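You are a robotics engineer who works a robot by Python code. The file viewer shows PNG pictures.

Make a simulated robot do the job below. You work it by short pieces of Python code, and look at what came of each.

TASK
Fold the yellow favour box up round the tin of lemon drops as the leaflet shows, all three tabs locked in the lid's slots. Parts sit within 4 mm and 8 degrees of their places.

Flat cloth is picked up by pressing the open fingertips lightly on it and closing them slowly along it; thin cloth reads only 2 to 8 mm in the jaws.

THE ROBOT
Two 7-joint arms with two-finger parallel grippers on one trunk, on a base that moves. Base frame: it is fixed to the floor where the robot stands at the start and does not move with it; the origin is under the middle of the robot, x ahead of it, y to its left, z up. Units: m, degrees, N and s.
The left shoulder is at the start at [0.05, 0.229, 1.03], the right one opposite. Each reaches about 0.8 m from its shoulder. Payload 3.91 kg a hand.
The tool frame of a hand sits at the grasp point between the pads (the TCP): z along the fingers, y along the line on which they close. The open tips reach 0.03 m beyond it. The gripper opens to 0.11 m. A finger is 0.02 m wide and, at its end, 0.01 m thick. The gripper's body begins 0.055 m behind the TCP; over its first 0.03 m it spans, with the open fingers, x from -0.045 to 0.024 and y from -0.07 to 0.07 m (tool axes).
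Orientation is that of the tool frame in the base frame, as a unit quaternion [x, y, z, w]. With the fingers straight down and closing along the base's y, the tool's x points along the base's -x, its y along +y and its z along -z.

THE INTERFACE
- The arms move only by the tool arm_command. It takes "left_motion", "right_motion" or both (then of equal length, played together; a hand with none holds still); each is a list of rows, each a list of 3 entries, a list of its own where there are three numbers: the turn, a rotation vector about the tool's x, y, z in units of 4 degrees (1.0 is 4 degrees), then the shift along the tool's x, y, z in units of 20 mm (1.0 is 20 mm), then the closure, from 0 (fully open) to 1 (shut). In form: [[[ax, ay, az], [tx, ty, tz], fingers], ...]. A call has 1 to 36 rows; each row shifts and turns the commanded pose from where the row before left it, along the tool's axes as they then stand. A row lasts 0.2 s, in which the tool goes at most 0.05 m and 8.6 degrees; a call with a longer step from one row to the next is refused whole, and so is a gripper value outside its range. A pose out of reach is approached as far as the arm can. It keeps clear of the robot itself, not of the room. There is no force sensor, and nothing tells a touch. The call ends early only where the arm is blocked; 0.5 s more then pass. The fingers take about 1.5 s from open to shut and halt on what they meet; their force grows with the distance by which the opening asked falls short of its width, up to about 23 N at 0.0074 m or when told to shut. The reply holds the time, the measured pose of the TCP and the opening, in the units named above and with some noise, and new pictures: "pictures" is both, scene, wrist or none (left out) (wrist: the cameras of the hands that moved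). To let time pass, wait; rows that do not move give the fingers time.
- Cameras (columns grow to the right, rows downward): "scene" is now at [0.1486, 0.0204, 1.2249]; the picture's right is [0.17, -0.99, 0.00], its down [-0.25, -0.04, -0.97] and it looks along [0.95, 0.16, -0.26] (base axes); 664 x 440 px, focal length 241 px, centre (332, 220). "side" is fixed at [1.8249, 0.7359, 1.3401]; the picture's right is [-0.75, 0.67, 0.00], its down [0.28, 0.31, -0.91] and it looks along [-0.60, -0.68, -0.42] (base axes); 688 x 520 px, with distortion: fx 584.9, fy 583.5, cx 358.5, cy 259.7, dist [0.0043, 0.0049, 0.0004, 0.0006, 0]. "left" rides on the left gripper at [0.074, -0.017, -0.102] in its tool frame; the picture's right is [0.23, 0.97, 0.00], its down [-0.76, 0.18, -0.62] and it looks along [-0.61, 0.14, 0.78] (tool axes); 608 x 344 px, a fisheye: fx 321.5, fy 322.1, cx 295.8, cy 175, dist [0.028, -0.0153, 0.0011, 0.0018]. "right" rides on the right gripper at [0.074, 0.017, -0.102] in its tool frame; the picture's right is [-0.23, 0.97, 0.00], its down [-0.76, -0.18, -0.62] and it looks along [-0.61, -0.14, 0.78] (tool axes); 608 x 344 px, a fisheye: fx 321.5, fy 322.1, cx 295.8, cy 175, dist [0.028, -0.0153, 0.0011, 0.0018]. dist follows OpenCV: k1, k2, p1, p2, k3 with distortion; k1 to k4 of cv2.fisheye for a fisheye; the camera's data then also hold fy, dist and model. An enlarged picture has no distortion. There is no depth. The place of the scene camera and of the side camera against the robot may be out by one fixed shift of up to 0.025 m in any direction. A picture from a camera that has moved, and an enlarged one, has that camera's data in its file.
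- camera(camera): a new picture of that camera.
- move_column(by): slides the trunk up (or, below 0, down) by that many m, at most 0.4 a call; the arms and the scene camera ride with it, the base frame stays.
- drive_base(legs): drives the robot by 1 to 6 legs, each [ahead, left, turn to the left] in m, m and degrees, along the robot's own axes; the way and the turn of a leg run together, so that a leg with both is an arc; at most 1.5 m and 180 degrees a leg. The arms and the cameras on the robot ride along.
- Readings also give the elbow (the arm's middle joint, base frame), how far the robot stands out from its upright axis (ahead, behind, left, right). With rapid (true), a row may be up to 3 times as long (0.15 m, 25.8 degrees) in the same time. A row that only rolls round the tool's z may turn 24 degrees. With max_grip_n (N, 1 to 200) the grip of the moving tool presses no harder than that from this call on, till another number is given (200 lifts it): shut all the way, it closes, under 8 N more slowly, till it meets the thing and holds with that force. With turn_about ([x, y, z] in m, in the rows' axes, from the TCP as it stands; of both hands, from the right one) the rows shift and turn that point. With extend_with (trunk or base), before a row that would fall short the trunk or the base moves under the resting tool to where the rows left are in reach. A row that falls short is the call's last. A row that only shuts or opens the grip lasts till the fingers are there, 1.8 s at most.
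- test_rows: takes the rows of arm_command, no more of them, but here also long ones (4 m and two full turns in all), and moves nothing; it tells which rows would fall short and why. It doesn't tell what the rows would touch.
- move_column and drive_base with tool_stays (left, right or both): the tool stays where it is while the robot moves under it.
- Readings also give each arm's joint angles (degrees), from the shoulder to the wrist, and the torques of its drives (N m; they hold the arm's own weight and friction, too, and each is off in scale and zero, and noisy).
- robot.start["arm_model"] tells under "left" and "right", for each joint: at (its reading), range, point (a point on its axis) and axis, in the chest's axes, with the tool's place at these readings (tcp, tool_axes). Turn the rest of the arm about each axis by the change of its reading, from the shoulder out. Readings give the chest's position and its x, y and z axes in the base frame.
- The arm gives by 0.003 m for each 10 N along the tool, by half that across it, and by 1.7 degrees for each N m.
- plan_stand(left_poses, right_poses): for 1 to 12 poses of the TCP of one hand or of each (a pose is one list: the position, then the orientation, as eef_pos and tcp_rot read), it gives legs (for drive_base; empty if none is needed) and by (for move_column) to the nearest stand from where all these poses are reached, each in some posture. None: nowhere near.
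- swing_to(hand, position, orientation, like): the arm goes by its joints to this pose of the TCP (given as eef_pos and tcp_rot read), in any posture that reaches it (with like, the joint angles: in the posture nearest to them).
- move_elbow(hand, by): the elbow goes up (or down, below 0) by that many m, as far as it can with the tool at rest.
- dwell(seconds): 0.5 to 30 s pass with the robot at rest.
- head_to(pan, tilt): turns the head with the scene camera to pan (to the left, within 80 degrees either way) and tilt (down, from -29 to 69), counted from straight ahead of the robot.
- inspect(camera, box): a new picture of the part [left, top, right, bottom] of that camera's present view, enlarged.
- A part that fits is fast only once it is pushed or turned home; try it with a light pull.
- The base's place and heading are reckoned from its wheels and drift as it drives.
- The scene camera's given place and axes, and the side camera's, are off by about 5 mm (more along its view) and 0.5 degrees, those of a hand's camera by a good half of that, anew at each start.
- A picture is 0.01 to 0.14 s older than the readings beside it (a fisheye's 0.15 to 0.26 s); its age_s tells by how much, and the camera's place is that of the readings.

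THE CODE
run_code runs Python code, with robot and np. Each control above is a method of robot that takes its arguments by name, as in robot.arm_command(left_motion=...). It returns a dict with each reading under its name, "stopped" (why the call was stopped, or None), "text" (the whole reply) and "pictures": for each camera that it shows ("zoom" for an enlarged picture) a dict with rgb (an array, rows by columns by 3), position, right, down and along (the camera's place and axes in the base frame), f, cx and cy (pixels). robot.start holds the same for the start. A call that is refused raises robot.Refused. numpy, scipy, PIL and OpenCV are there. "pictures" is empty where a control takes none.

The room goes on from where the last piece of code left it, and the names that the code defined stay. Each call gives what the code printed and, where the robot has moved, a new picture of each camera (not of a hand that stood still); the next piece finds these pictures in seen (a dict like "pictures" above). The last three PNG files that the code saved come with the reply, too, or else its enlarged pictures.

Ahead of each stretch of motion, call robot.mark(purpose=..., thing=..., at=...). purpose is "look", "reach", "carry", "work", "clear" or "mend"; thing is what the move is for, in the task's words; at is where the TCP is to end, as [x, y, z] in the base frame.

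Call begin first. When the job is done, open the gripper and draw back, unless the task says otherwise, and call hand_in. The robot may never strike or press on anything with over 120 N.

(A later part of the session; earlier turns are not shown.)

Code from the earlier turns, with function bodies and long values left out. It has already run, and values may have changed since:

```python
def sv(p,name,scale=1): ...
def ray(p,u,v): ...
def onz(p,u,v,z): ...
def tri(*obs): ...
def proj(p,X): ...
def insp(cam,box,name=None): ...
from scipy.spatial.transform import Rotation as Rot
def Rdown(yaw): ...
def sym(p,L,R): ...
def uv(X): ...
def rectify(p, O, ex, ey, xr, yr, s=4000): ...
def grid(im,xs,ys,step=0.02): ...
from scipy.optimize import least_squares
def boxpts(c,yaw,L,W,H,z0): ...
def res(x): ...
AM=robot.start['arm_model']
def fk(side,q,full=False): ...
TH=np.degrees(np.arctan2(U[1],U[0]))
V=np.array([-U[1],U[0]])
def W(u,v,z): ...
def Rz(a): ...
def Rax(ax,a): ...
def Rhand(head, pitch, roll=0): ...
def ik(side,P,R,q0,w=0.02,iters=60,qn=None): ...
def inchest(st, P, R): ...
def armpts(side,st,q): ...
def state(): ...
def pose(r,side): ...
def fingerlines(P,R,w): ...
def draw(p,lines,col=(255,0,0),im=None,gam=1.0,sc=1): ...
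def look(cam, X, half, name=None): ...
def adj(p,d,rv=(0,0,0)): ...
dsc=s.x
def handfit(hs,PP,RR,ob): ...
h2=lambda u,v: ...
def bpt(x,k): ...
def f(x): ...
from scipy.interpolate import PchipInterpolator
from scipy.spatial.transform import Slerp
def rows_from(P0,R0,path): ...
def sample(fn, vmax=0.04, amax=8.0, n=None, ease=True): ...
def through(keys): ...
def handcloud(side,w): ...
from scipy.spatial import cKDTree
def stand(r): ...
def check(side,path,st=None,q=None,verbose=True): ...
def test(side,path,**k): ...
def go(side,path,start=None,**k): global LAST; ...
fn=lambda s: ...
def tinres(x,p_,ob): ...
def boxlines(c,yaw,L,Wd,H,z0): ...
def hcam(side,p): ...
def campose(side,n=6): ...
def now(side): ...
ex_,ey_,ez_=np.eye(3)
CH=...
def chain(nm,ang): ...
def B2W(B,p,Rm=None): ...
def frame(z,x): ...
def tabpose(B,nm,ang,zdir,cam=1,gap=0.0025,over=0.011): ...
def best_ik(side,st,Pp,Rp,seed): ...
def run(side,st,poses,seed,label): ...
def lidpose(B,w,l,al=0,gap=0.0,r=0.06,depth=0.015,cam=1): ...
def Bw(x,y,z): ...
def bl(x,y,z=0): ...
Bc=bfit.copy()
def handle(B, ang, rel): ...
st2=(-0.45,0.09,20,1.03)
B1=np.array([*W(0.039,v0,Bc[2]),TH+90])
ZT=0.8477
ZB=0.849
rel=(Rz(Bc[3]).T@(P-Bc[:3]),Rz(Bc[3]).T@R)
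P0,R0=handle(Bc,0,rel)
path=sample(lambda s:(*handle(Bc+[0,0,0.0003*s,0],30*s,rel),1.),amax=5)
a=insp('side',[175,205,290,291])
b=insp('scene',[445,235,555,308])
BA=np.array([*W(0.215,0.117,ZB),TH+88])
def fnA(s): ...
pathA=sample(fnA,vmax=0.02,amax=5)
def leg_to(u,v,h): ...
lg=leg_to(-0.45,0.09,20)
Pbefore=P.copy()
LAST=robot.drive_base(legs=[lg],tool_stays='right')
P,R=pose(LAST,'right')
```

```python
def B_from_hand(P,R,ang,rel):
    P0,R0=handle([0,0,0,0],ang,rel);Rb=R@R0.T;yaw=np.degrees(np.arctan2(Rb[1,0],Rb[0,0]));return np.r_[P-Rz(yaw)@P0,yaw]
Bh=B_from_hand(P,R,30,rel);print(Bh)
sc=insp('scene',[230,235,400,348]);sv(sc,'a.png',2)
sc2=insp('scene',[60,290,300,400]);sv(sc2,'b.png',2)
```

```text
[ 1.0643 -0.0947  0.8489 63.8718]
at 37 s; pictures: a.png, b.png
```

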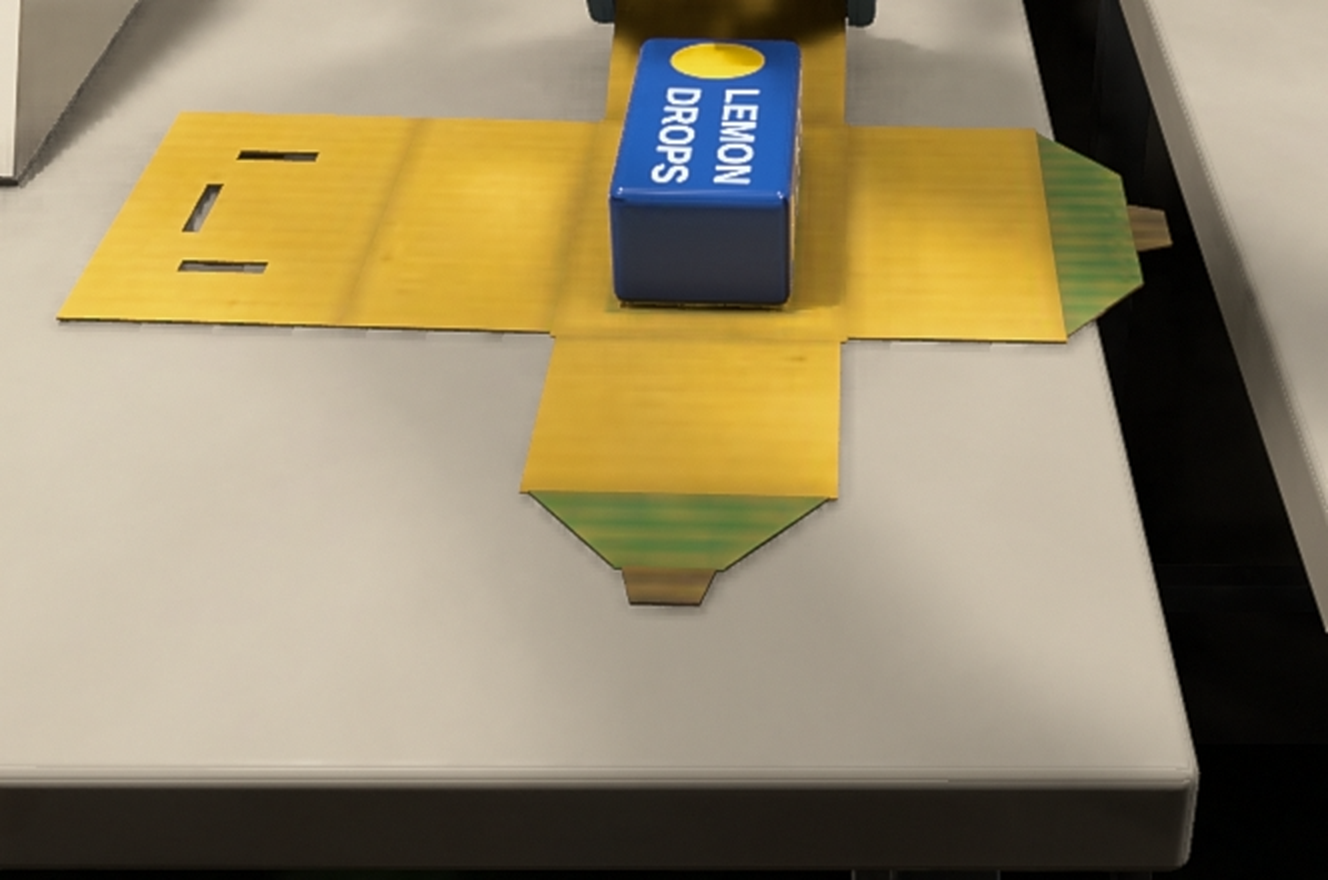

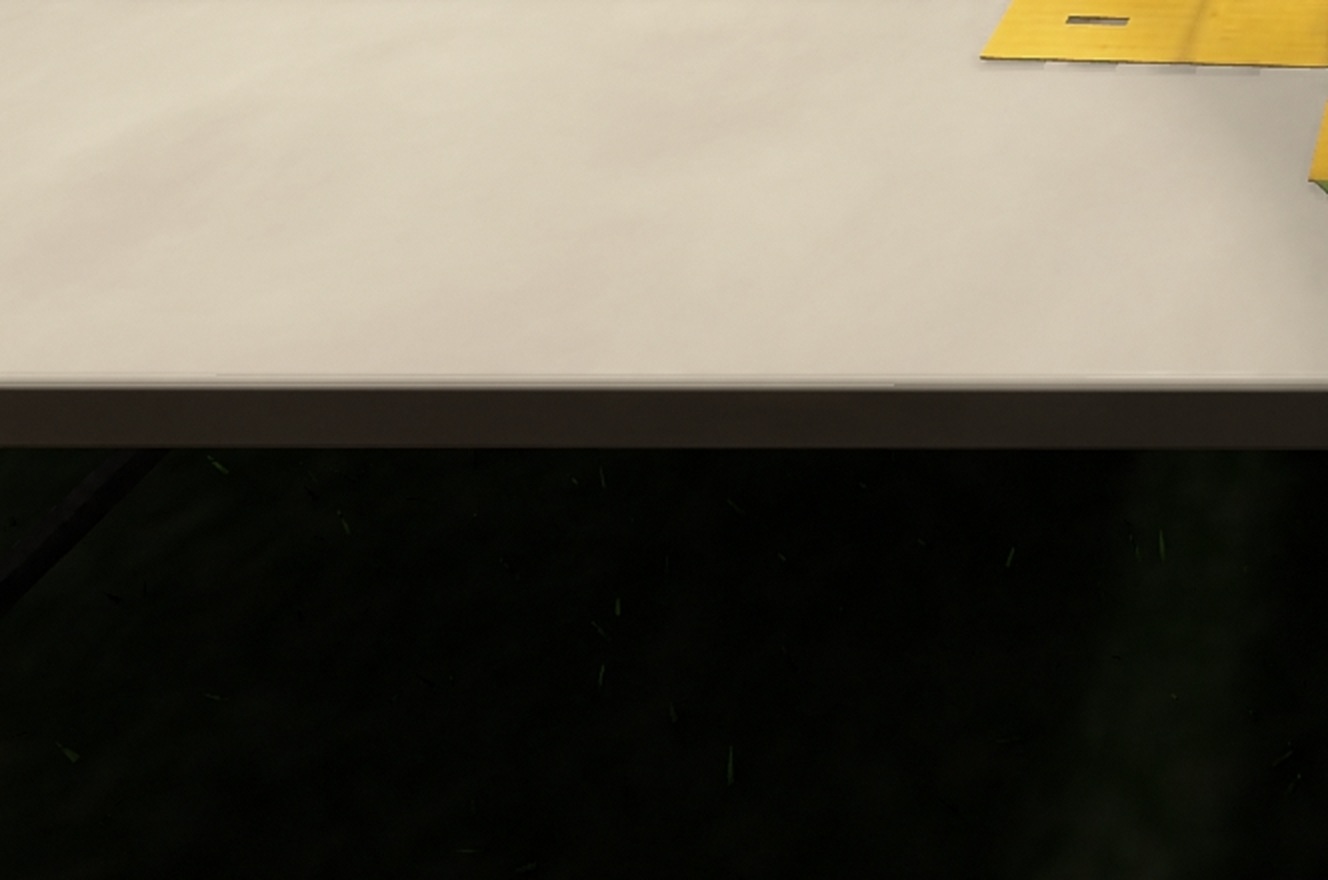

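```python
ob={(200.1,59):(58,318),(200.1,-59):(180,112),(-112.6,59):(1066,341),(-112.6,-59):(1036,129),(43.7,128.6):(521,491),(-43.7,128.6):(837,497),(9,167.3):(630,602),(-9,167.3):(700,603),(45.3,60.7):(551,335),(-45.3,60.7):(846,341)}
def f(x):
    p=adj(sc,x[:3],x[3:6])
    return np.r_[np.concatenate([proj(p,B2W(Bh,np.array([*m,0])/1000))[0]-h2(*c) for m,c in ob.items()])/0.7,(x[:3]-Rz(-4)@dsc)/0.006,x[3:6]/0.009]
s=least_squares(f,np.zeros(6));print(s.x,s.fun.round(1));SC=s.x.copy()
def scam(p): return adj(p,SC[:3],SC[3:6])
e1=onz(scam(sc),*h2(1197,783),ZT-0.001);e2=onz(scam(sc),*h2(0,783),ZT-0.001);e3=onz(scam(sc2),*h2(0,386),ZT-0.001);e4=onz(scam(sc2),*h2(1300,388),ZT-0.001)
print([uv(e) for e in(e1,e2,e4,e3)]); d=(e3-e1)[:2];d/=np.linalg.norm(d);print(np.degrees(np.arctan2(-d[0],d[1])),TH)
```

```text
[-0.0073 -0.0073  0.0145  0.0007  0.0055 -0.0043] [-0.8 -0.4  1.3  1.3  0.  -0.6 -0.9  0.9 -0.6 -0.3  0.6  1.1 -0.1  0.4  0.   1.   0.4 -2.   0.1 -1.6 -0.1  0.7  0.6  0.1  0.6 -0.5]
[array([0.0013, 0.0049, 0.8467]), array([-0.0002,  0.2817,  0.8467]), array([0.0004, 0.1644, 0.8467]), array([-0.0011,  0.5876,  0.8467])]
-24.227853666089946 -24.46292689214469
at 37 s; pictures: none, as the robot has not moved
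```

```python
C=e1[:2].copy();TH=-24.25;U=np.array([np.cos(np.radians(TH)),np.sin(np.radians(TH))]);V=np.array([-U[1],U[0]])
B1=np.array([*W(0.038,0.245,ZB),TH+90])
pi=PchipInterpolator([0,0.5,1],np.array([Bh,[*W(0.115,0.16,ZB),TH+89],B1]))
pathB=sample(lambda s:(*handle(pi(s),30+10*s,rel),1.),vmax=0.02,amax=5)
check('right',pathB);test('right',pathB)
robot.mark(purpose='carry',thing='favour box blank',at=list(pathB[-1][0]))
go('right',pathB+[pathB[-1]],start=handle(Bh,30,rel))
P,R=pose(LAST,'right');print(B_from_hand(P,R,40,rel),B1)
sc=scam(insp('scene',[100,280,330,433]));sv(sc,'a.png',2)
```

```text
0 [  97.   18. -101.   43. -102.   68.   51.] err 0.000 0.0 leaf hand 0.166 arm 0.219 table 0.020 elbow [-0.0134 -0.0744  1.0658]
3 [  98.   25. -100.   67. -111.   73.   67.] err 0.000 0.0 leaf hand 0.162 arm 0.239 table 0.022 elbow [-0.0127 -0.1145  1.0712]
6 [ 100.   25. -102.   79. -114.   76.   79.] err 0.000 0.0 leaf hand 0.162 arm 0.255 table 0.024 elbow [-0.0141 -0.1129  1.0811]
9 [ 103.   20. -104.   84. -116.   79.   89.] err 0.000 0.0 leaf hand 0.161 arm 0.269 table 0.026 elbow [-0.0167 -0.0852  1.093 ]
12 [ 104.   13. -106.   84. -115.   80.   95.] err 0.000 0.0 leaf hand 0.146 arm 0.281 table 0.027 elbow [-0.0232 -0.0492  1.1021]
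every row is in reach
right rows 14 stopped None t 40.4 P [1.0322 0.0557 0.9052] err mm [-1.5  0.5  0.7] deg [ 0.1 -0.1  0.3] w 0.0861 q [107.3, 11.8, -110.3, 84.0, -112.0, 77.3, 96.3]
[ 0.9487  0.0928  0.8497 66.051 ] [ 0.9504  0.0927  0.849  65.75  ]
at 40 s; pictures: scene, right, side, a.png
```

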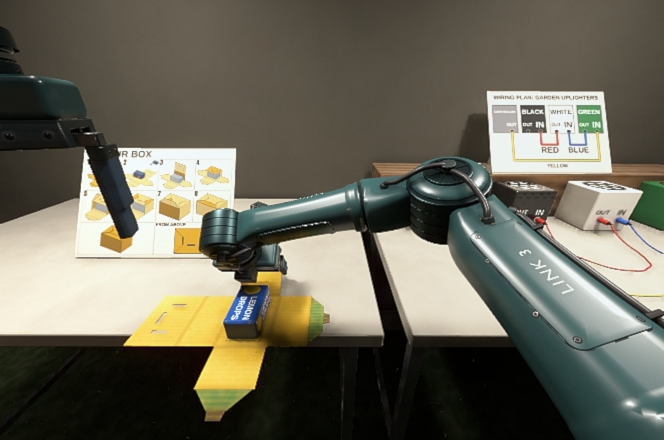

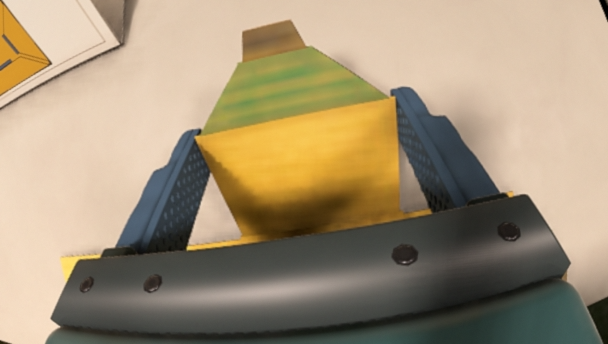

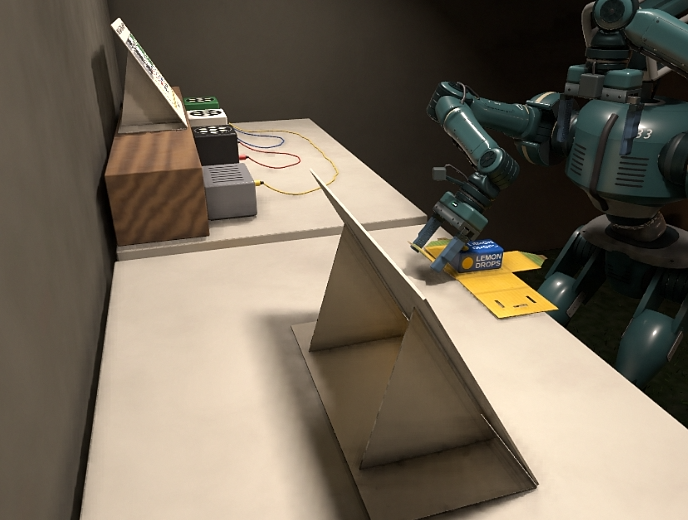

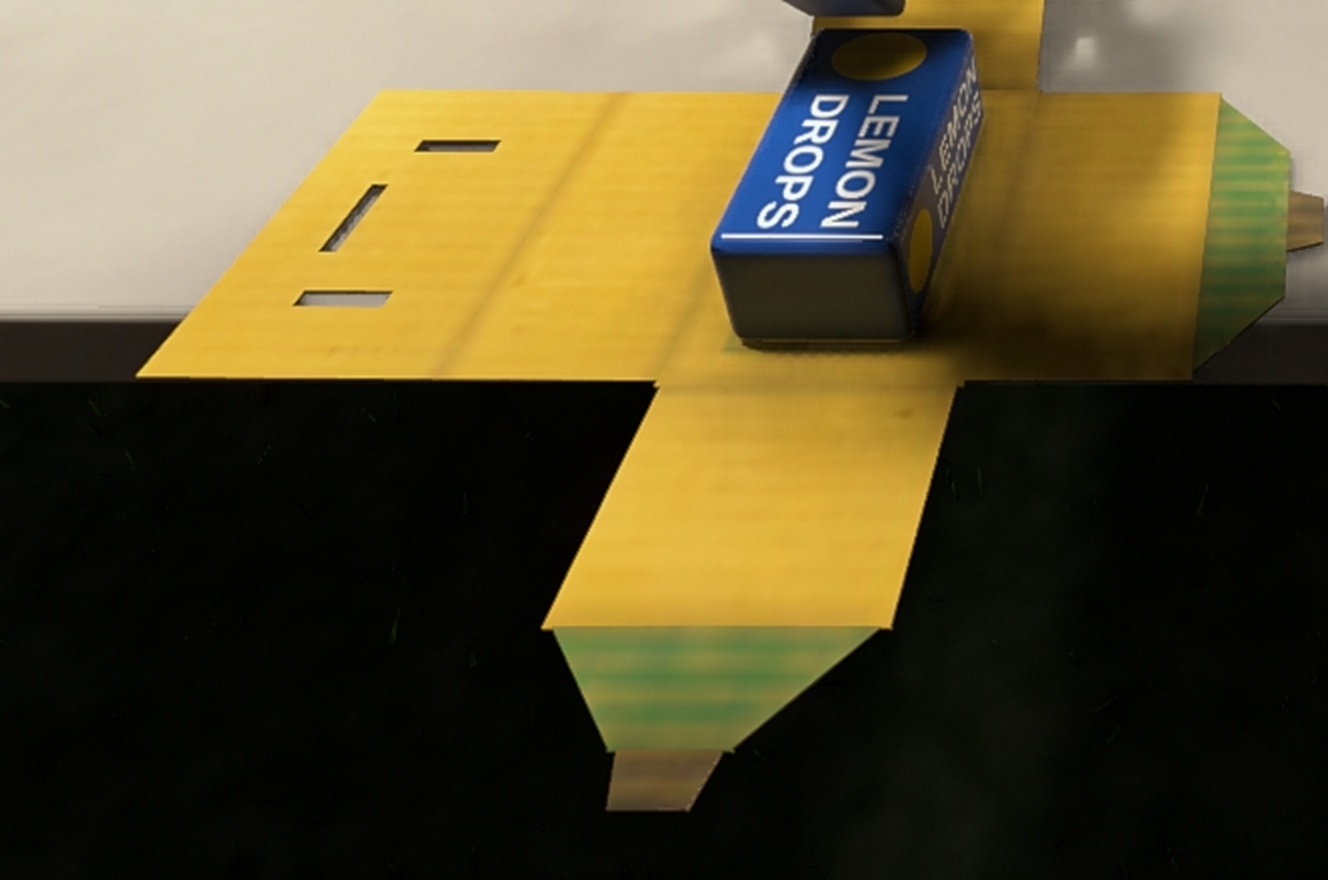

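```python
robot.mark(purpose='clear',thing='side wall of the favour box',at=list(P))
go('right',[(P,R,0.0)])
P,R=pose(LAST,'right')
T=0.0013
def panel_polys(ang):
    # ang: dict chain -> angles ; returns dict name -> polygon (box frame, inner face)
    out={'base':np.array([[.0454,.0607,0],[.0454,-.0607,0],[-.0454,-.0607,0],[-.0454,.0607,0]])}
    HWs={'back':[(.059,.059),(.059,.059)],'front':[(.059,.059),(.0563,.0298),(.0123,.009)],'near':[(.0437,.0437),(.041,.0143),(.0123,.009)],'far':[(.0437,.0437),(.041,.0143),(.0123,.009)]}
    for nm in CH:
        pts,ds=chain(nm,ang[nm]);o=CH[nm][0];w=np.cross(ez_,o)
        for i,(a,b) in enumerate(HWs[nm]):
            n=np.cross(ds[i],w)*HOFF
            out[nm+str(i)]=np.array([pts[i]+a*w+n,pts[i+1]+b*w+n,pts[i+1]-b*w+n,pts[i]-a*w+n])
        if nm=='back':
            n=np.cross(ds[1],w)*HOFF
            for k,(r0,r1,y0,y1) in {'sn':(.0312,.0592,.0287,.0347),'sf':(.0312,.0592,-.0287,-.0347),'sF':(.0588,.0648,-.014,.014)}.items():
                out[k]=np.array([pts[1]+r*ds[1]+y*w+n for r,y in((r0,y0),(r1,y0),(r1,y1),(r0,y1))])
    return out
HOFF=0.0006
CH={'back':(ex_,0.0454,[0.0657,0.089]),'front':(-ex_,0.0454,[0.0672,0.027,0.0118]),'near':(ey_,0.0607,[0.0679,0.027,0.0118]),'far':(-ey_,0.0607,[0.0679,0.027,0.0118])}
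def modellines(B,ang,only=None):
    L=[]
    for k,pl in panel_polys(ang).items():
        if only and not any(k.startswith(o) for o in only): continue
        w=[B2W(B,p) for p in pl];L+=[(w[i],w[(i+1)%4]) for i in range(4)]
    return L
sd=insp('side',[400,205,570,333]);sv(sd,'a.png',2)
h=hcam('right',insp('right',[170,10,420,260]));sv(h,'b.png',2)
```

```text
right rows 1 stopped None t 41.2 P [1.0322 0.0555 0.9053] err mm [ 0.  -0.2  0.1] deg [ 0.  -0.  -0.1] w 0.11 q [107.3, 11.8, -110.2, 84.0, -112.0, 77.3, 96.4]
at 41 s; pictures: scene, right, side, a.png, b.png
```

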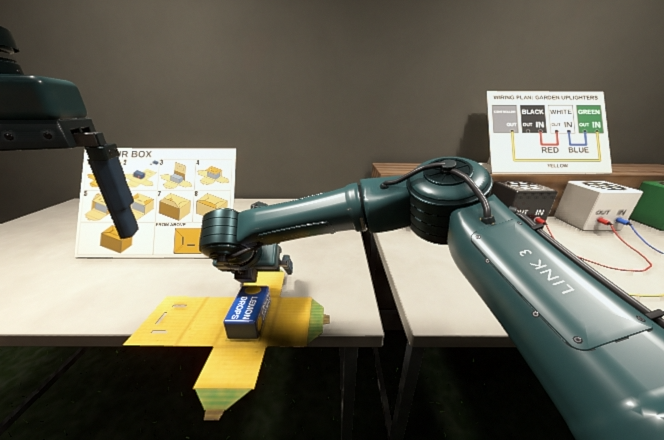

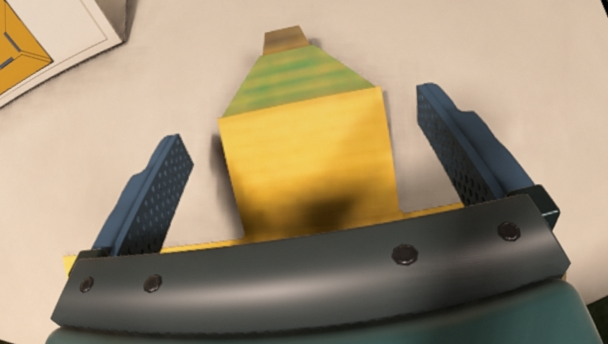

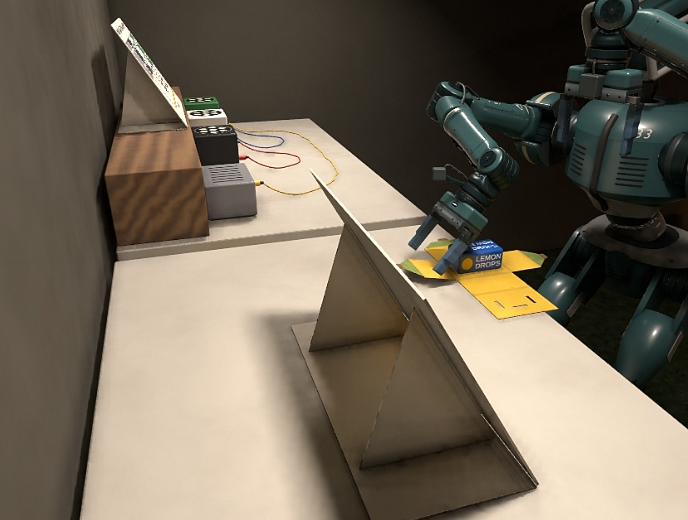

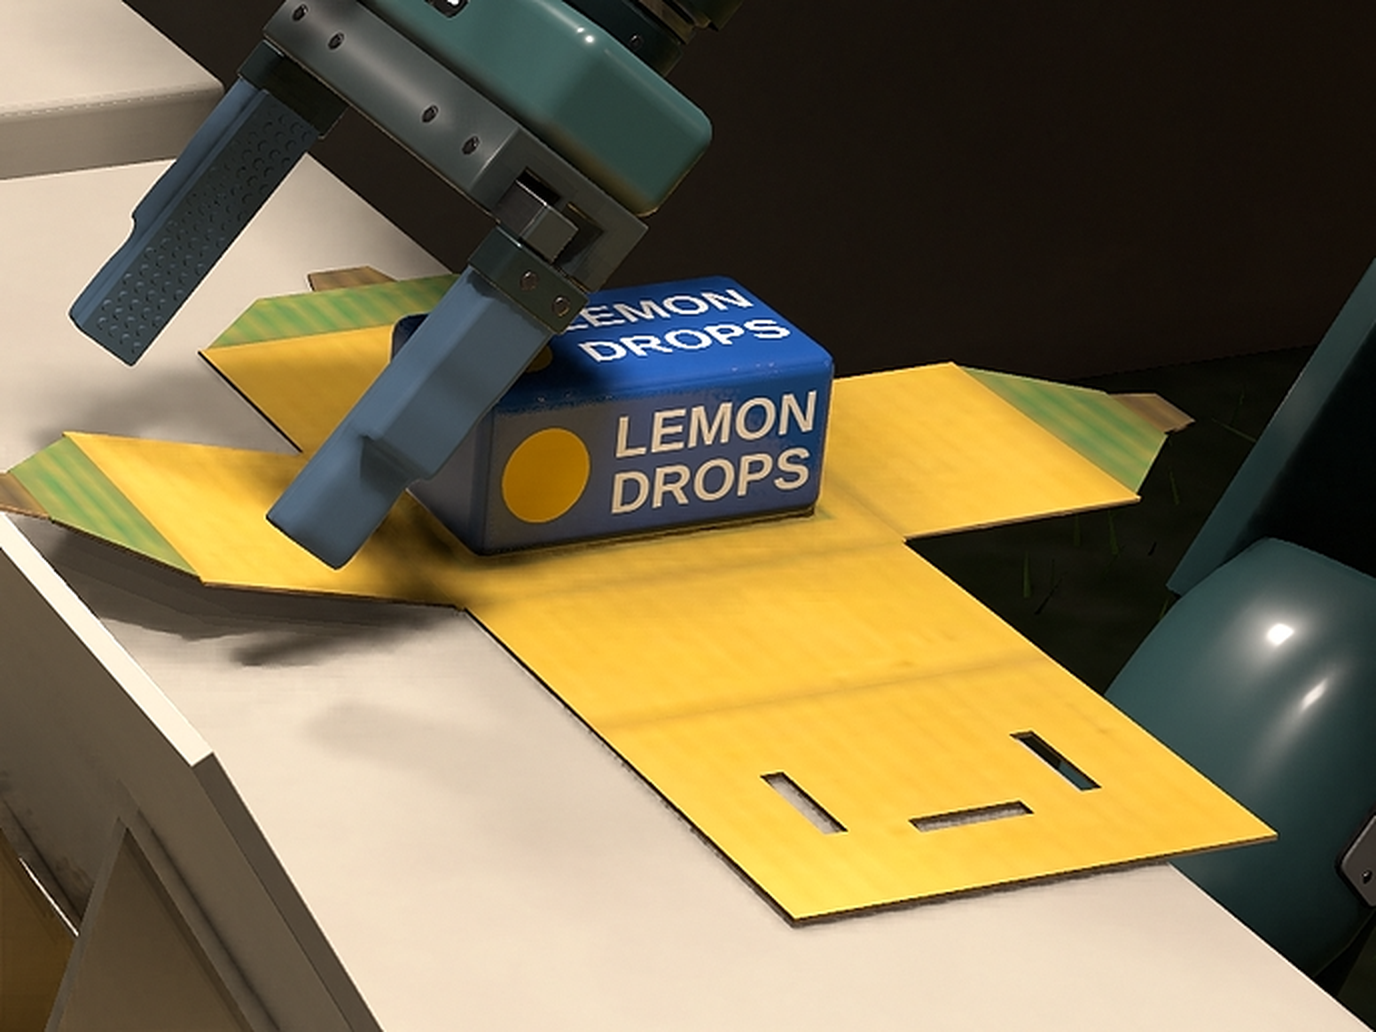

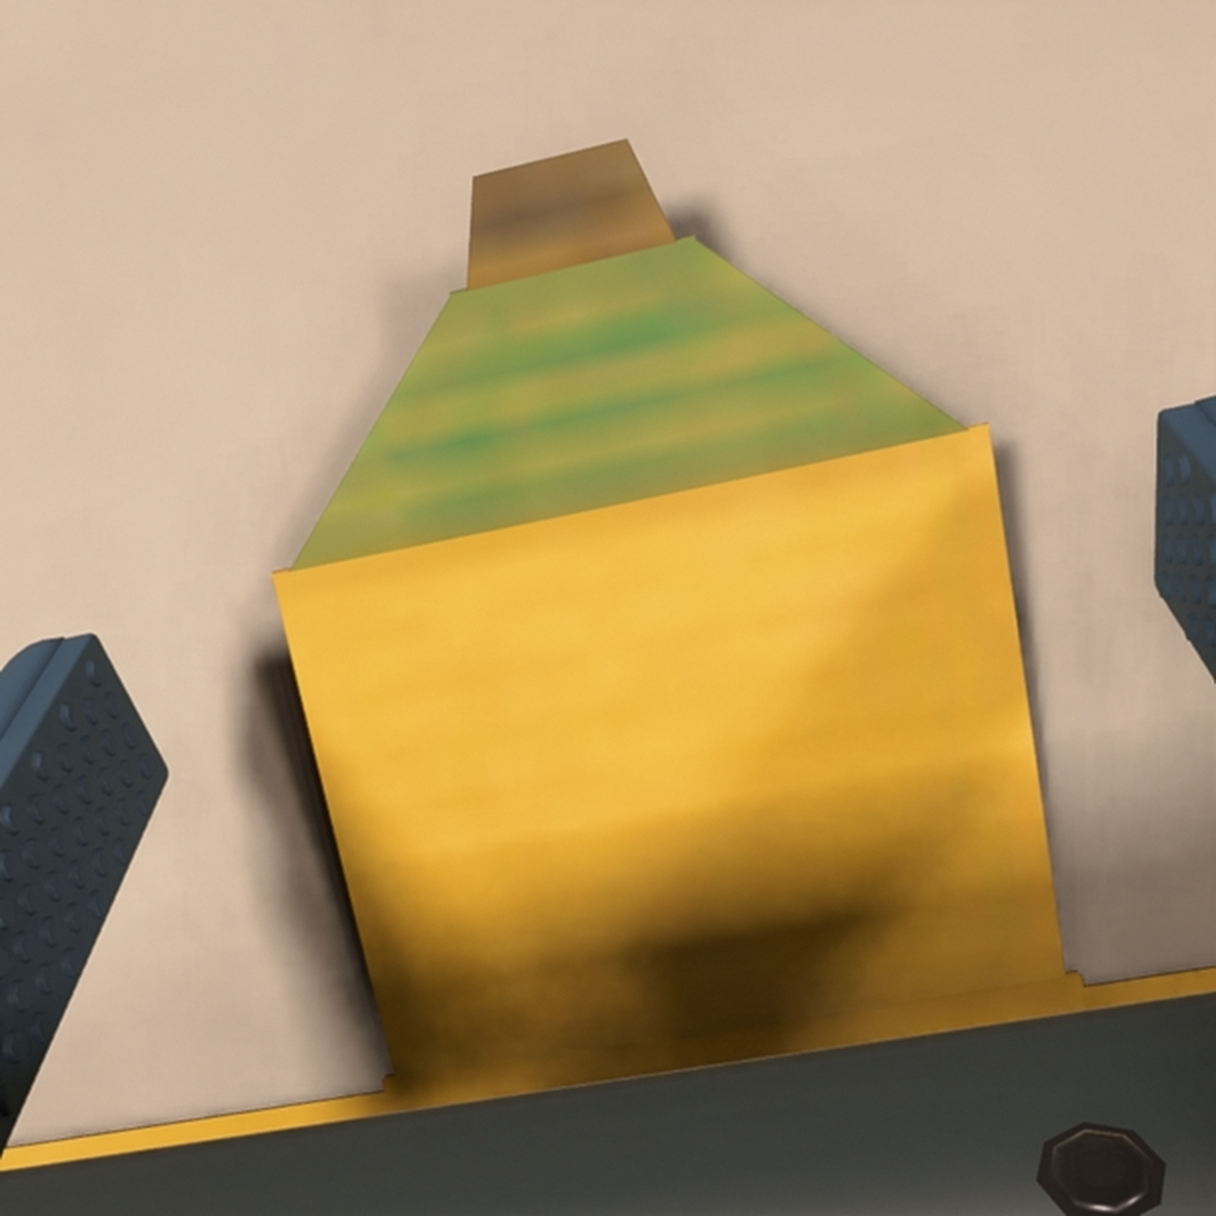

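```python
Bn=np.array([0.9490,0.0927,ZB,66.0])
ANG={'back':[0,0],'front':[0,0,0],'near':[0,0,0],'far':[15,0,0]}
def mp(B,ang,key): 
    return B2W(B,panel_polys(ang)[key[0]][key[1]])
# polygon corners: 0,1 on the +w side (w = z x outward), 2,3 on the other; 1,2 outer
obh={('far0',1):(273,573),('far0',2):(988,425),('far2',1):(473,177),('far2',2):(627,139),('base',1):(386,1076),('base',2):(1082,972)}
obs_={('back1',1):(1276,836),('back1',2):(793,919),('near0',2):(1138,496),('near0',1):(951,363),('far0',1):(204,582),('far0',2):(65,433),('front0',1):(200,352),('base',0):(905,540),('base',1):(465,608)}
sc=scam(insp('scene',[100,280,330,433]))
obc={('back1',1):(136,376),('back1',2):(381,91),('near0',2):(542,628),('near0',1):(892,628),('front0',1):(1221,94),('front0',2):(1192,378),('base',0):(655,386),('base',3):(964,386),('near2',1):(688,810),('near2',2):(606,810)}
def f(x):
    B=np.r_[x[:2],ZB,x[2]];an=dict(ANG);an['far']=[x[3],x[4],0];an['near']=[x[5],0,0];p2=adj(sd,x[6:9],x[9:12]);p3=adj(sc,x[12:15])
    o=[proj(h,mp(B,an,k))[0]-h2(*c) for k,c in obh.items()]
    return np.r_[np.concatenate(o)/2,np.concatenate([proj(p2,mp(B,an,k))[0]-h2(*c) for k,c in obs_.items()]),np.concatenate([proj(p3,mp(B,an,k))[0]-h2(*c) for k,c in obc.items()]),(x[6:9]-dsc)/0.01,x[9:12]/0.008,x[12:15]/0.002]
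s=least_squares(f,np.r_[Bn[:2],66,15,0,0,np.zeros(9)]);print(s.x,s.fun.round(1))
SD=s.x[6:12].copy();SC[:3]+=s.x[12:15]
def dcam(p): return adj(p,SD[:3],SD[3:])
Bn=np.r_[s.x[:2],ZB,s.x[2]];ANG['far']=[s.x[3],s.x[4],0];ANG['near']=[s.x[5],0,0]
sv(draw(dcam(sd),modellines(Bn,ANG)+fingerlines(P,R,0.1114)+boxlines(Bn[:2],Bn[3],.0945,.055,.0425,ZB),sc=2),'a.png')
```

```text
[ 0.9492  0.0925 65.7897 13.4958  0.6112  0.2488  0.0101 -0.0041  0.0183  0.0008 -0.0025 -0.0042  0.0006 -0.0045 -0.0026] [ 0.2  0.  -0.1 -0.4  0.2 -0.1  0.  -0.1  0.   0.7 -0.7  0.3 -0.5 -0.4  1.1  0.7  0.9  0.8  0.4  0.2  0.8 -0.   0.1  0.3  0.2  0.2  0.  -1.  -3.1
 -0.8 -0.5  1.1  1.   1.5 -0.  -0.3 -0.4 -0.2  0.7  0.5  0.3  0.6  0.4 -1.1 -0.  -0.9 -0.7 -0.1  0.3 -0.2  1.6  0.8  0.7  0.1 -0.3 -0.5  0.3 -2.3
 -1.3]
at 41 s; pictures: a.png
```

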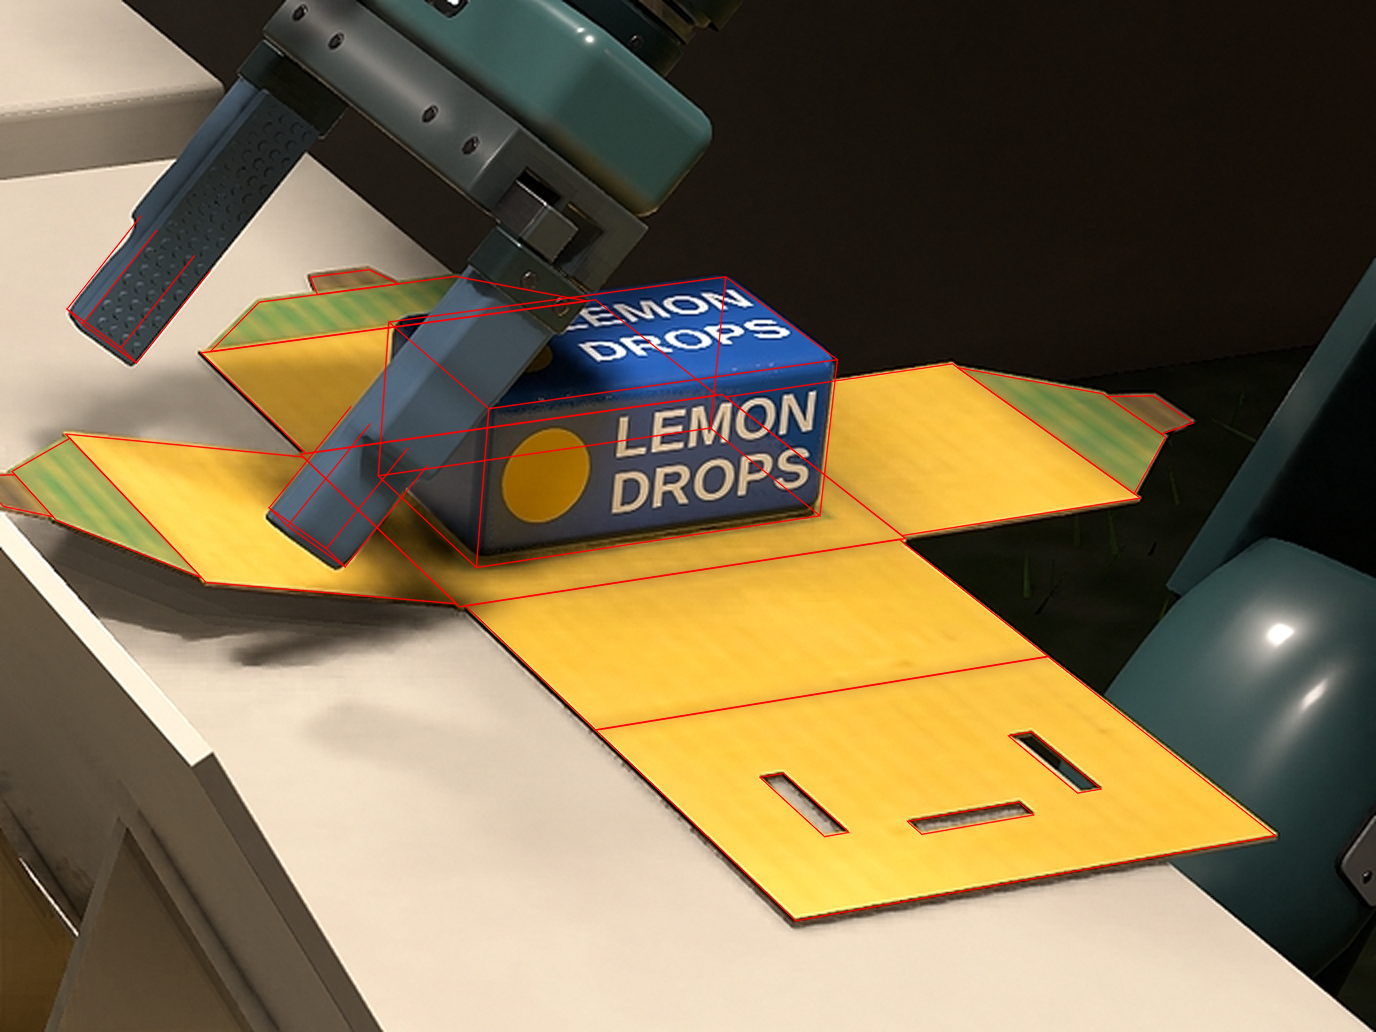

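```python
LEAF=np.array([W(0.253+0.136*t,v,0.848+0.268*t) for t in np.linspace(0,1,28) for v in np.linspace(0.358,0.79,30)]);LT=cKDTree(LEAF)
def lidpose(B,w,l,al=0,gap=0.0,r=0.036,depth=0.015,cam=1):
    pts,ds=chain('back',[w,l]);e=ds[1];n=np.cross(ey_,e)   # n: the lid's outer face
    Rm=frame(-ey_*np.cos(np.radians(al))-n*np.sin(np.radians(al)),cam*e)
    ny=Rm[:,1]*np.sign(Rm[:,1]@n)
    tip=pts[1]+r*e+ey_*(0.059-depth)-ny*max(gap/2-T/2,0)
    return B2W(B,tip-0.03*Rm[:,2],Rm)
def G(w): return 1-w/0.11
PL,RL=pose(LAST,'left')
Pp,Rp=lidpose(Bn,0,0);Ppre=Pp-0.045*Rp[:,2]
print(uv(PL),uv(Ppre))
fnL=through([(0,PL,RL,0),(0.6,0.5*(PL+Ppre)+[0,0.03,-0.03],Slerp([0,1],Rot.from_matrix([RL,Rp]))(0.7).as_matrix(),0.4),(0.9,Ppre+[0,0,0.012]-0.01*Rp[:,2],Rp,G(0.03)),(1,Ppre,Rp,G(0.03))])
seq=[fnL(s) for s in np.linspace(0.125,1,8)]+[(*lidpose(Bn,w,0),1) for w in np.linspace(0,110,9)]+[(*lidpose(Bn,w,l),1) for w,l in np.linspace([103,17],[82,68],4)]+[(*lidpose(Bn,w,l,al,0.009),1) for w,l,al in[(79,84,12),(76,100,20),(72,117,20)]]
test('left',seq);check('left',seq)
```

```text
[-0.1149  0.3454  1.134 ] [-0.0822  0.3914  0.8484]
left hand would fall short: row 5, 6, 7, 8, 9, 10, 11, 12, 13, 14, 15, 16, 17, 18, 19, 20, 21, 22, 23, 24 (row 5: joint 4 at its end (1 is at the shoulder); short by 0.035 m and 16.0 degrees; another posture of the arm reaches the last pose; with extend_with the robot looks for a place from which the rows are in reach)
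0 [ 132.   34.  -94.  102.  -66.  104. -125.] err 0.000 0.0 leaf hand 0.410 arm 0.508 table 9.000 elbow [-0.3464  0.5415  1.2124]
3 [ 128.   45. -111.  143. -125.   88. -134.] err 0.000 0.0 leaf hand 0.361 arm 0.517 table 9.000 elbow [-0.3728  0.5832  1.1697]
4 [ 120.   48. -124.  144. -159.   87. -137.] err 0.034 5.2 leaf hand 0.345 arm 0.485 table 9.000 elbow [-0.3699  0.5989  1.1319]
5 [ 124.   30. -147.  144. -164.   90. -117.] err 0.027 18.3 leaf hand 0.329 arm 0.480 table 9.000 elbow [-0.3067  0.5416  1.1747]
6 [ 124.   -5. -147.  144. -164.  104.  -90.] err 0.099 20.8 leaf hand 0.317 arm 0.496 table 9.000 elbow [-0.2163  0.3824  1.1889]
7 [ 125.  -23. -147.  143. -164.  107.  -67.] err 0.169 32.9 leaf hand 0.306 arm 0.506 table 9.000 elbow [-0.2091  0.285   1.1816]
8 [ 126.  -23. -147.  136. -164.   98.  -71.] err 0.181 30.6 leaf hand 0.260 arm 0.488 table 9.000 elbow [-0.2118  0.284   1.1862]
9 [ 131.  -23. -147.  138. -164.   96.  -84.] err 0.172 28.4 leaf hand 0.261 arm 0.493 table 9.000 elbow [-0.224   0.2795  1.2045]
10 [ 135.  -23. -147.  139. -164.   94. -100.] err 0.159 24.8 leaf hand 0.262 arm 0.494 table 9.000 elbow [-0.2354  0.2753  1.2193]
11 [ 137.  -19. -147.  139. -164.   91. -120.] err 0.128 20.0 leaf hand 0.266 arm 0.484 table 9.000 elbow [-0.2443  0.2942  1.2342]
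12 [ 139.  -15. -147.  139. -164.   89. -141.] err 0.094 16.0 leaf hand 0.269 arm 0.475 table 9.000 elbow [-0.2523  0.3144  1.2451]
13 [ 141.  -16. -147.  138. -164.   88. -156.] err 0.076 12.7 leaf hand 0.274 arm 0.473 table 9.000 elbow [-0.2589  0.3053  1.2514]
14 [ 143.  -20. -147.  137. -164.   87. -169.] err 0.066 9.9 leaf hand 0.279 arm 0.472 table 9.000 elbow [-0.2645  0.2809  1.2533]
15 [ 148.  -23. -147.  136. -164.   85. -172.] err 0.052 16.8 leaf hand 0.284 arm 0.467 table 9.000 elbow [-0.2784  0.2595  1.2609]
16 [ 151.  -23. -147.  135. -161.   83. -172.] err 0.046 29.7 leaf hand 0.290 arm 0.461 table 9.000 elbow [-0.2926  0.2542  1.2711]
17 [ 154.  -23. -147.  135. -161.   82. -172.] err 0.059 38.4 leaf hand 0.289 arm 0.463 table 9.000 elbow [-0.3049  0.2497  1.2789]
18 [ 157.  -23. -147.  136. -162.   81. -172.] err 0.075 47.2 leaf hand 0.288 arm 0.467 table 9.000 elbow [-0.316   0.2456  1.2851]
19 [ 159.  -23. -147.  137. -164.   81. -172.] err 0.091 55.8 leaf hand 0.286 arm 0.471 table 9.000 elbow [-0.326   0.2419  1.2901]
20 [ 161.  -23. -147.  137. -164.   81. -172.] err 0.105 65.2 leaf hand 0.283 arm 0.474 table 9.000 elbow [-0.3316  0.2398  1.2926]
21 [ 167.  -23. -147.  139. -164.   70. -172.] err 0.102 75.3 leaf hand 0.282 arm 0.485 table 9.000 elbow [-0.3565  0.2306  1.3022]
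22 [ 170.  -23. -147.  138. -164.   56. -172.] err 0.086 86.9 leaf hand 0.279 arm 0.486 table 9.000 elbow [-0.372   0.2249  1.3067]
23 [ 170.  -23. -147.  135. -164.   43. -172.] err 0.075 99.5 leaf hand 0.276 arm 0.478 table 9.000 elbow [-0.372   0.2249  1.3067]
at 41 s; pictures: scene, side
```

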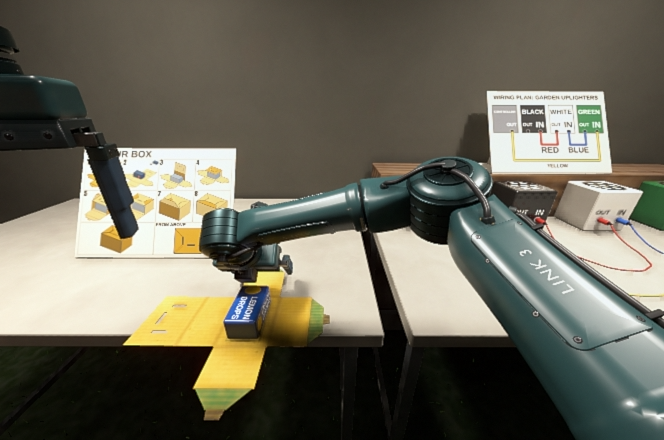

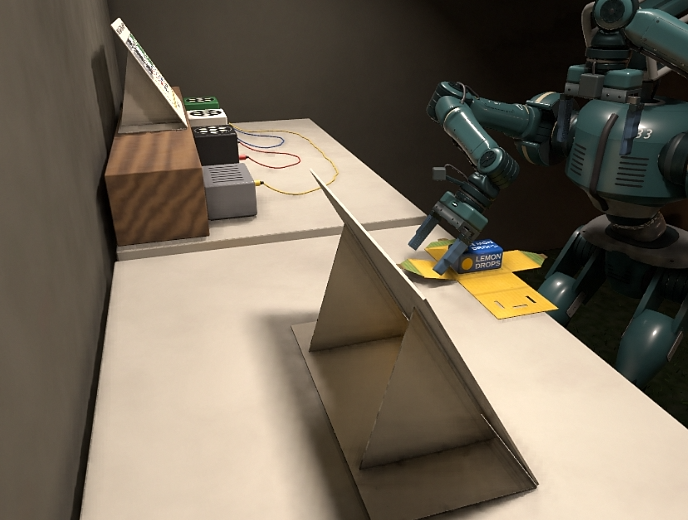

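```python
def track(side,st,q,poses,k=0.0,sub=2):
    rg=np.array(AM[side]['range']);q=np.array(q,float);out=[]
    for pz in poses:
        Pc,Rc=inchest(st,pz[0],pz[1])
        for it in range(12):
            p,Rt,pts,axs=fk(side,q,True)
            e=np.r_[Pc-p,0.2*Rot.from_matrix(Rc@Rt.T).as_rotvec()];J=np.r_[np.cross(axs,p-pts).T,0.2*axs.T]
            dq=J.T@np.linalg.solve(J@J.T+2e-5*np.eye(6),e);n=abs(dq).max()
            if n>0.1:dq*=0.1/n
            q=np.clip(q+np.degrees(dq),rg[:,0],rg[:,1])
            if np.linalg.norm(e)<1e-5:break
        out.append((q.copy(),np.linalg.norm(e)))
    return out
stA=(*uv(np.array([0.7272,0.213,0]))[:2],10.8-TH,1.0306)
print(track('right',stA,[115.6,71,-119.1,72.2,-107.1,102.5,116.7],pathA)[-1][0].round(),'real [119.2, 99.6, -108.4, 136.1, -114.6, 91.7, 71.3]')
st=stand(LAST)
print(track('right',st,[98,15.2,-106.2,36.9,-95.8,66.4,46.9],pathB)[-1][0].round(),'real [107.3, 11.8, -110.3, 84.0, -112.0, 77.3, 96.3]')
def family(side,st,Pp,Rp,n=40,seed=0):
    rg=np.array(AM[side]['range']);rs=np.random.RandomState(seed);out=[]
    for i in range(n):
        q=rg[:,0]+(rg[:,1]-rg[:,0])*(0.1+0.8*rs.rand(7))
        for _ in range(5): q,e=track(side,st,q,[(Pp,Rp)])[0]
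        if e<1e-3: out.append(q)
    return sorted(out,key=lambda q:(q[5]>0,q[2]))
fold=[lidpose(Bn,w,0) for w in np.linspace(0,110,23)]+[lidpose(Bn,w,l) for w,l in np.linspace([107,7],[82,68],10)]+[lidpose(Bn,w,l,al,0.009) for w,l,al in np.linspace((80,76,7),(72,117,20),8)]
rg=np.array(AM['left']['range'])
for q in family('left',st,Ppre,Rp,60):
    tr=track('left',st,q,[(Pp,Rp)]+fold);Q=np.array([t[0] for t in tr])
    print(q.round(),'elb',fk('left',q,True)[2][3].round(2),'end',Q[-1].round(),'err %.3f'%max(t[1] for t in tr),'margin',np.minimum(Q-rg[:,0],rg[:,1]-Q).min().round(),'min|j6|',abs(Q[:,5]).min().round())
```

```text
[ 125.  100. -115.  136. -115.   93.   71.] real [119.2, 99.6, -108.4, 136.1, -114.6, 91.7, 71.3]
[ 108.   12. -111.   84. -112.   77.   97.] real [107.3, 11.8, -110.3, 84.0, -112.0, 77.3, 96.3]
[  96.   48. -144.  132.  -45.  -78.   39.] elb [0.27 0.45 0.01] end [ 141.   -7. -147.  134.   19.  -66. -118.] err 0.008 margin 0.0 min|j6| 66.0
[ 42.  62. -81. 132. -47. -52.  13.] elb [ 0.16  0.49 -0.12] end [ 113.   22. -124.  134.   16.  -79. -159.] err 0.000 margin 8.0 min|j6| 50.0
[ 41.  62. -80. 132. -47. -52.  12.] elb [ 0.16  0.49 -0.12] end [ 112.   22. -123.  134.   15.  -79. -160.] err 0.000 margin 8.0 min|j6| 49.0
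[ 39.  62. -78. 132. -47. -51.  12.] elb [ 0.16  0.49 -0.12] end [ 111.   23. -122.  134.   15.  -79. -161.] err 0.000 margin 8.0 min|j6| 49.0
[  9.  53. -44. 132. -41. -38.  -8.] elb [ 0.1   0.47 -0.19] end [ 100.   28. -113.  134.   13.  -82. -172.] err 0.000 margin 0.0 min|j6| 37.0
[  7.  51. -41. 132. -40. -37. -10.] elb [ 0.09  0.46 -0.2 ] end [ 100.   28. -113.  134.   13.  -82. -172.] err 0.000 margin 0.0 min|j6| 36.0
[  5.  50. -39. 132. -39. -35. -13.] elb [ 0.08  0.46 -0.21] end [ 100.   28. -113.  134.   13.  -82. -172.] err 0.000 margin 0.0 min|j6| 35.0
[  0.  45. -33. 132. -34. -32. -21.] elb [ 0.07  0.44 -0.23] end [ 100.   28. -113.  134.   13.  -82. -172.] err 0.000 margin 0.0 min|j6| 32.0
[ -2.  42. -29. 132. -31. -30. -27.] elb [ 0.06  0.43 -0.24] end [ 100.   28. -113.  134.   13.  -82. -172.] err 0.000 margin 0.0 min|j6| 31.0
[ -4.  39. -27. 132. -27. -29. -33.] elb [ 0.05  0.42 -0.25] end [ 100.   28. -113.  134.   13.  -82. -172.] err 0.001 margin 0.0 min|j6| 30.0
[ -9.  29. -18. 132. -10. -25. -57.] elb [ 0.03  0.38 -0.27] end [ 100.   28. -113.  134.   13.  -82. -172.] err 0.001 margin 0.0 min|j6| 26.0
[-10.  28. -17. 132.  -7. -25. -61.] elb [ 0.02  0.37 -0.28] end [ 100.   28. -113.  134.   13.  -82. -172.] err 0.001 margin 0.0 min|j6| 26.0
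[-10.  26. -16. 132.  -4. -24. -65.] elb [ 0.02  0.36 -0.28] end [ 100.   28. -113.  134.   13.  -82. -172.] err 0.001 margin 0.0 min|j6| 26.0
[-11.  25. -15. 132.  -1. -24. -69.] elb [ 0.02  0.35 -0.28] end [ 100.   28. -113.  134.   13.  -82. -172.] err 0.001 margin 0.0 min|j6| 26.0
[-12.  21. -13. 132.   6. -25. -79.] elb [ 0.01  0.33 -0.29] end [ 100.   28. -113.  134.   13.  -82. -172.] err 0.001 margin 0.0 min|j6| 26.0
[-13.  12.  -8. 132.  20. -27. -98.] elb [-0.    0.29 -0.3 ] end [ 100.   28. -113.  134.   13.  -82. -172.] err 0.001 margin 0.0 min|j6| 28.0
[ -14.   11.   -8.  132.   22.  -27. -101.] elb [-0.    0.29 -0.3 ] end [ 100.   28. -113.  134.   13.  -82. -172.] err 0.001 margin 0.0 min|j6| 29.0
[ -14.   10.   -7.  132.   24.  -28. -104.] elb [-0.    0.28 -0.3 ] end [ 100.   28. -113.  134.   13.  -82. -172.] err 0.001 margin 0.0 min|j6| 29.0
[ -15.   -1.   -2.  132.   36.  -33. -123.] elb [-0.01  0.22 -0.3 ] end [ 100.   28. -113.  134.   13.  -82. -172.] err 0.001 margin 0.0 min|j6| 34.0
[ -15.   -3.   -1.  132.   37.  -34. -125.] elb [-0.01  0.21 -0.3 ] end [ 100.   28. -113.  134.   13.  -82. -172.] err 0.001 margin 0.0 min|j6| 35.0
[ -15.   -9.    2.  132.   41.  -38. -133.] elb [-0.01  0.18 -0.3 ] end [ 100.   28. -113.  134.   13.  -82. -172.] err 0.001 margin 0.0 min|j6| 39.0
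[ -13.  -23.    9.  132.   47.  -49. -149.] elb [ 0.    0.11 -0.28] end [ 100.   28. -113.  134.   13.  -82. -172.] err 0.001 margin 0.0 min|j6| 46.0
[ -13.  -23.    9.  132.   47.  -49. -149.] elb [ 0.    0.11 -0.28] end [ 100.   28. -113.  134.   13.  -82. -172.] err 0.001 margin 0.0 min|j6| 46.0
[  57.   62.  -98.  132.  132.   58. -161.] elb [ 0.18  0.49 -0.09] end [ 170.  -23. -147.  134.  157.   38. -172.] err 0.285 margin 0.0 min|j6| 38.0
[  47.   62.  -87.  132.  132.   54. -165.] elb [ 0.17  0.49 -0.11] end [ 170.  -23. -147.  134.  157.   38. -172.] err 0.285 margin 0.0 min|j6| 38.0
[  37.   61.  -76.  132.  133.   51. -169.] elb [ 0.15  0.49 -0.13] end [ 170.  -23. -147.  134.  157.   38. -172.] err 0.285 margin 0.0 min|j6| 38.0
[  9.  52. -44. 132. 139.  38. 172.] elb [ 0.1   0.47 -0.2 ] end [ 59.  30. -75. 135. 164.  87. -29.] err 0.083 margin 0.0 min|j6| 37.0
[  9.  52. -44. 132. 139.  38. 172.] elb [ 0.1   0.47 -0.2 ] end [ 59.  30. -75. 135. 164.  87. -29.] err 0.083 margin 0.0 min|j6| 37.0
[  9.  52. -44. 132. 139.  38. 172.] elb [ 0.1   0.47 -0.2 ] end [ 59.  30. -75. 135. 164.  87. -29.] err 0.083 margin 0.0 min|j6| 37.0
[ -7.  33. -21. 132. 163.  26. 133.] elb [ 0.03  0.39 -0.26] end [ 47.  26. -64. 135. 164.  87. -40.] err 0.070 margin 0.0 min|j6| 28.0
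[ -13.   15.  -10.  132. -164.   26.   88.] elb [ 0.    0.31 -0.3 ] end [   7.  -13.  -29.  139. -164.   79.  -99.] err 0.153 margin 0.0 min|j6| 28.0
[ -14.  -13.    4.  132. -137.   41.   42.] elb [-0.01  0.16 -0.3 ] end [   7.  -13.  -29.  139. -164.   79.  -99.] err 0.153 margin 0.0 min|j6| 41.0
[ -13.  -23.    9.  132. -133.   49.   31.] elb [ 0.    0.11 -0.28] end [   7.  -13.  -29.  139. -164.   79.  -99.] err 0.153 margin 0.0 min|j6| 45.0
[ -13.  -23.    9.  132. -133.   49.   31.] elb [ 0.    0.11 -0.28] end [   7.  -13.  -29.  139. -164.   79.  -99.] err 0.153 margin 0.0 min|j6| 45.0
at 41 s; pictures: none, as the robot has not moved
```

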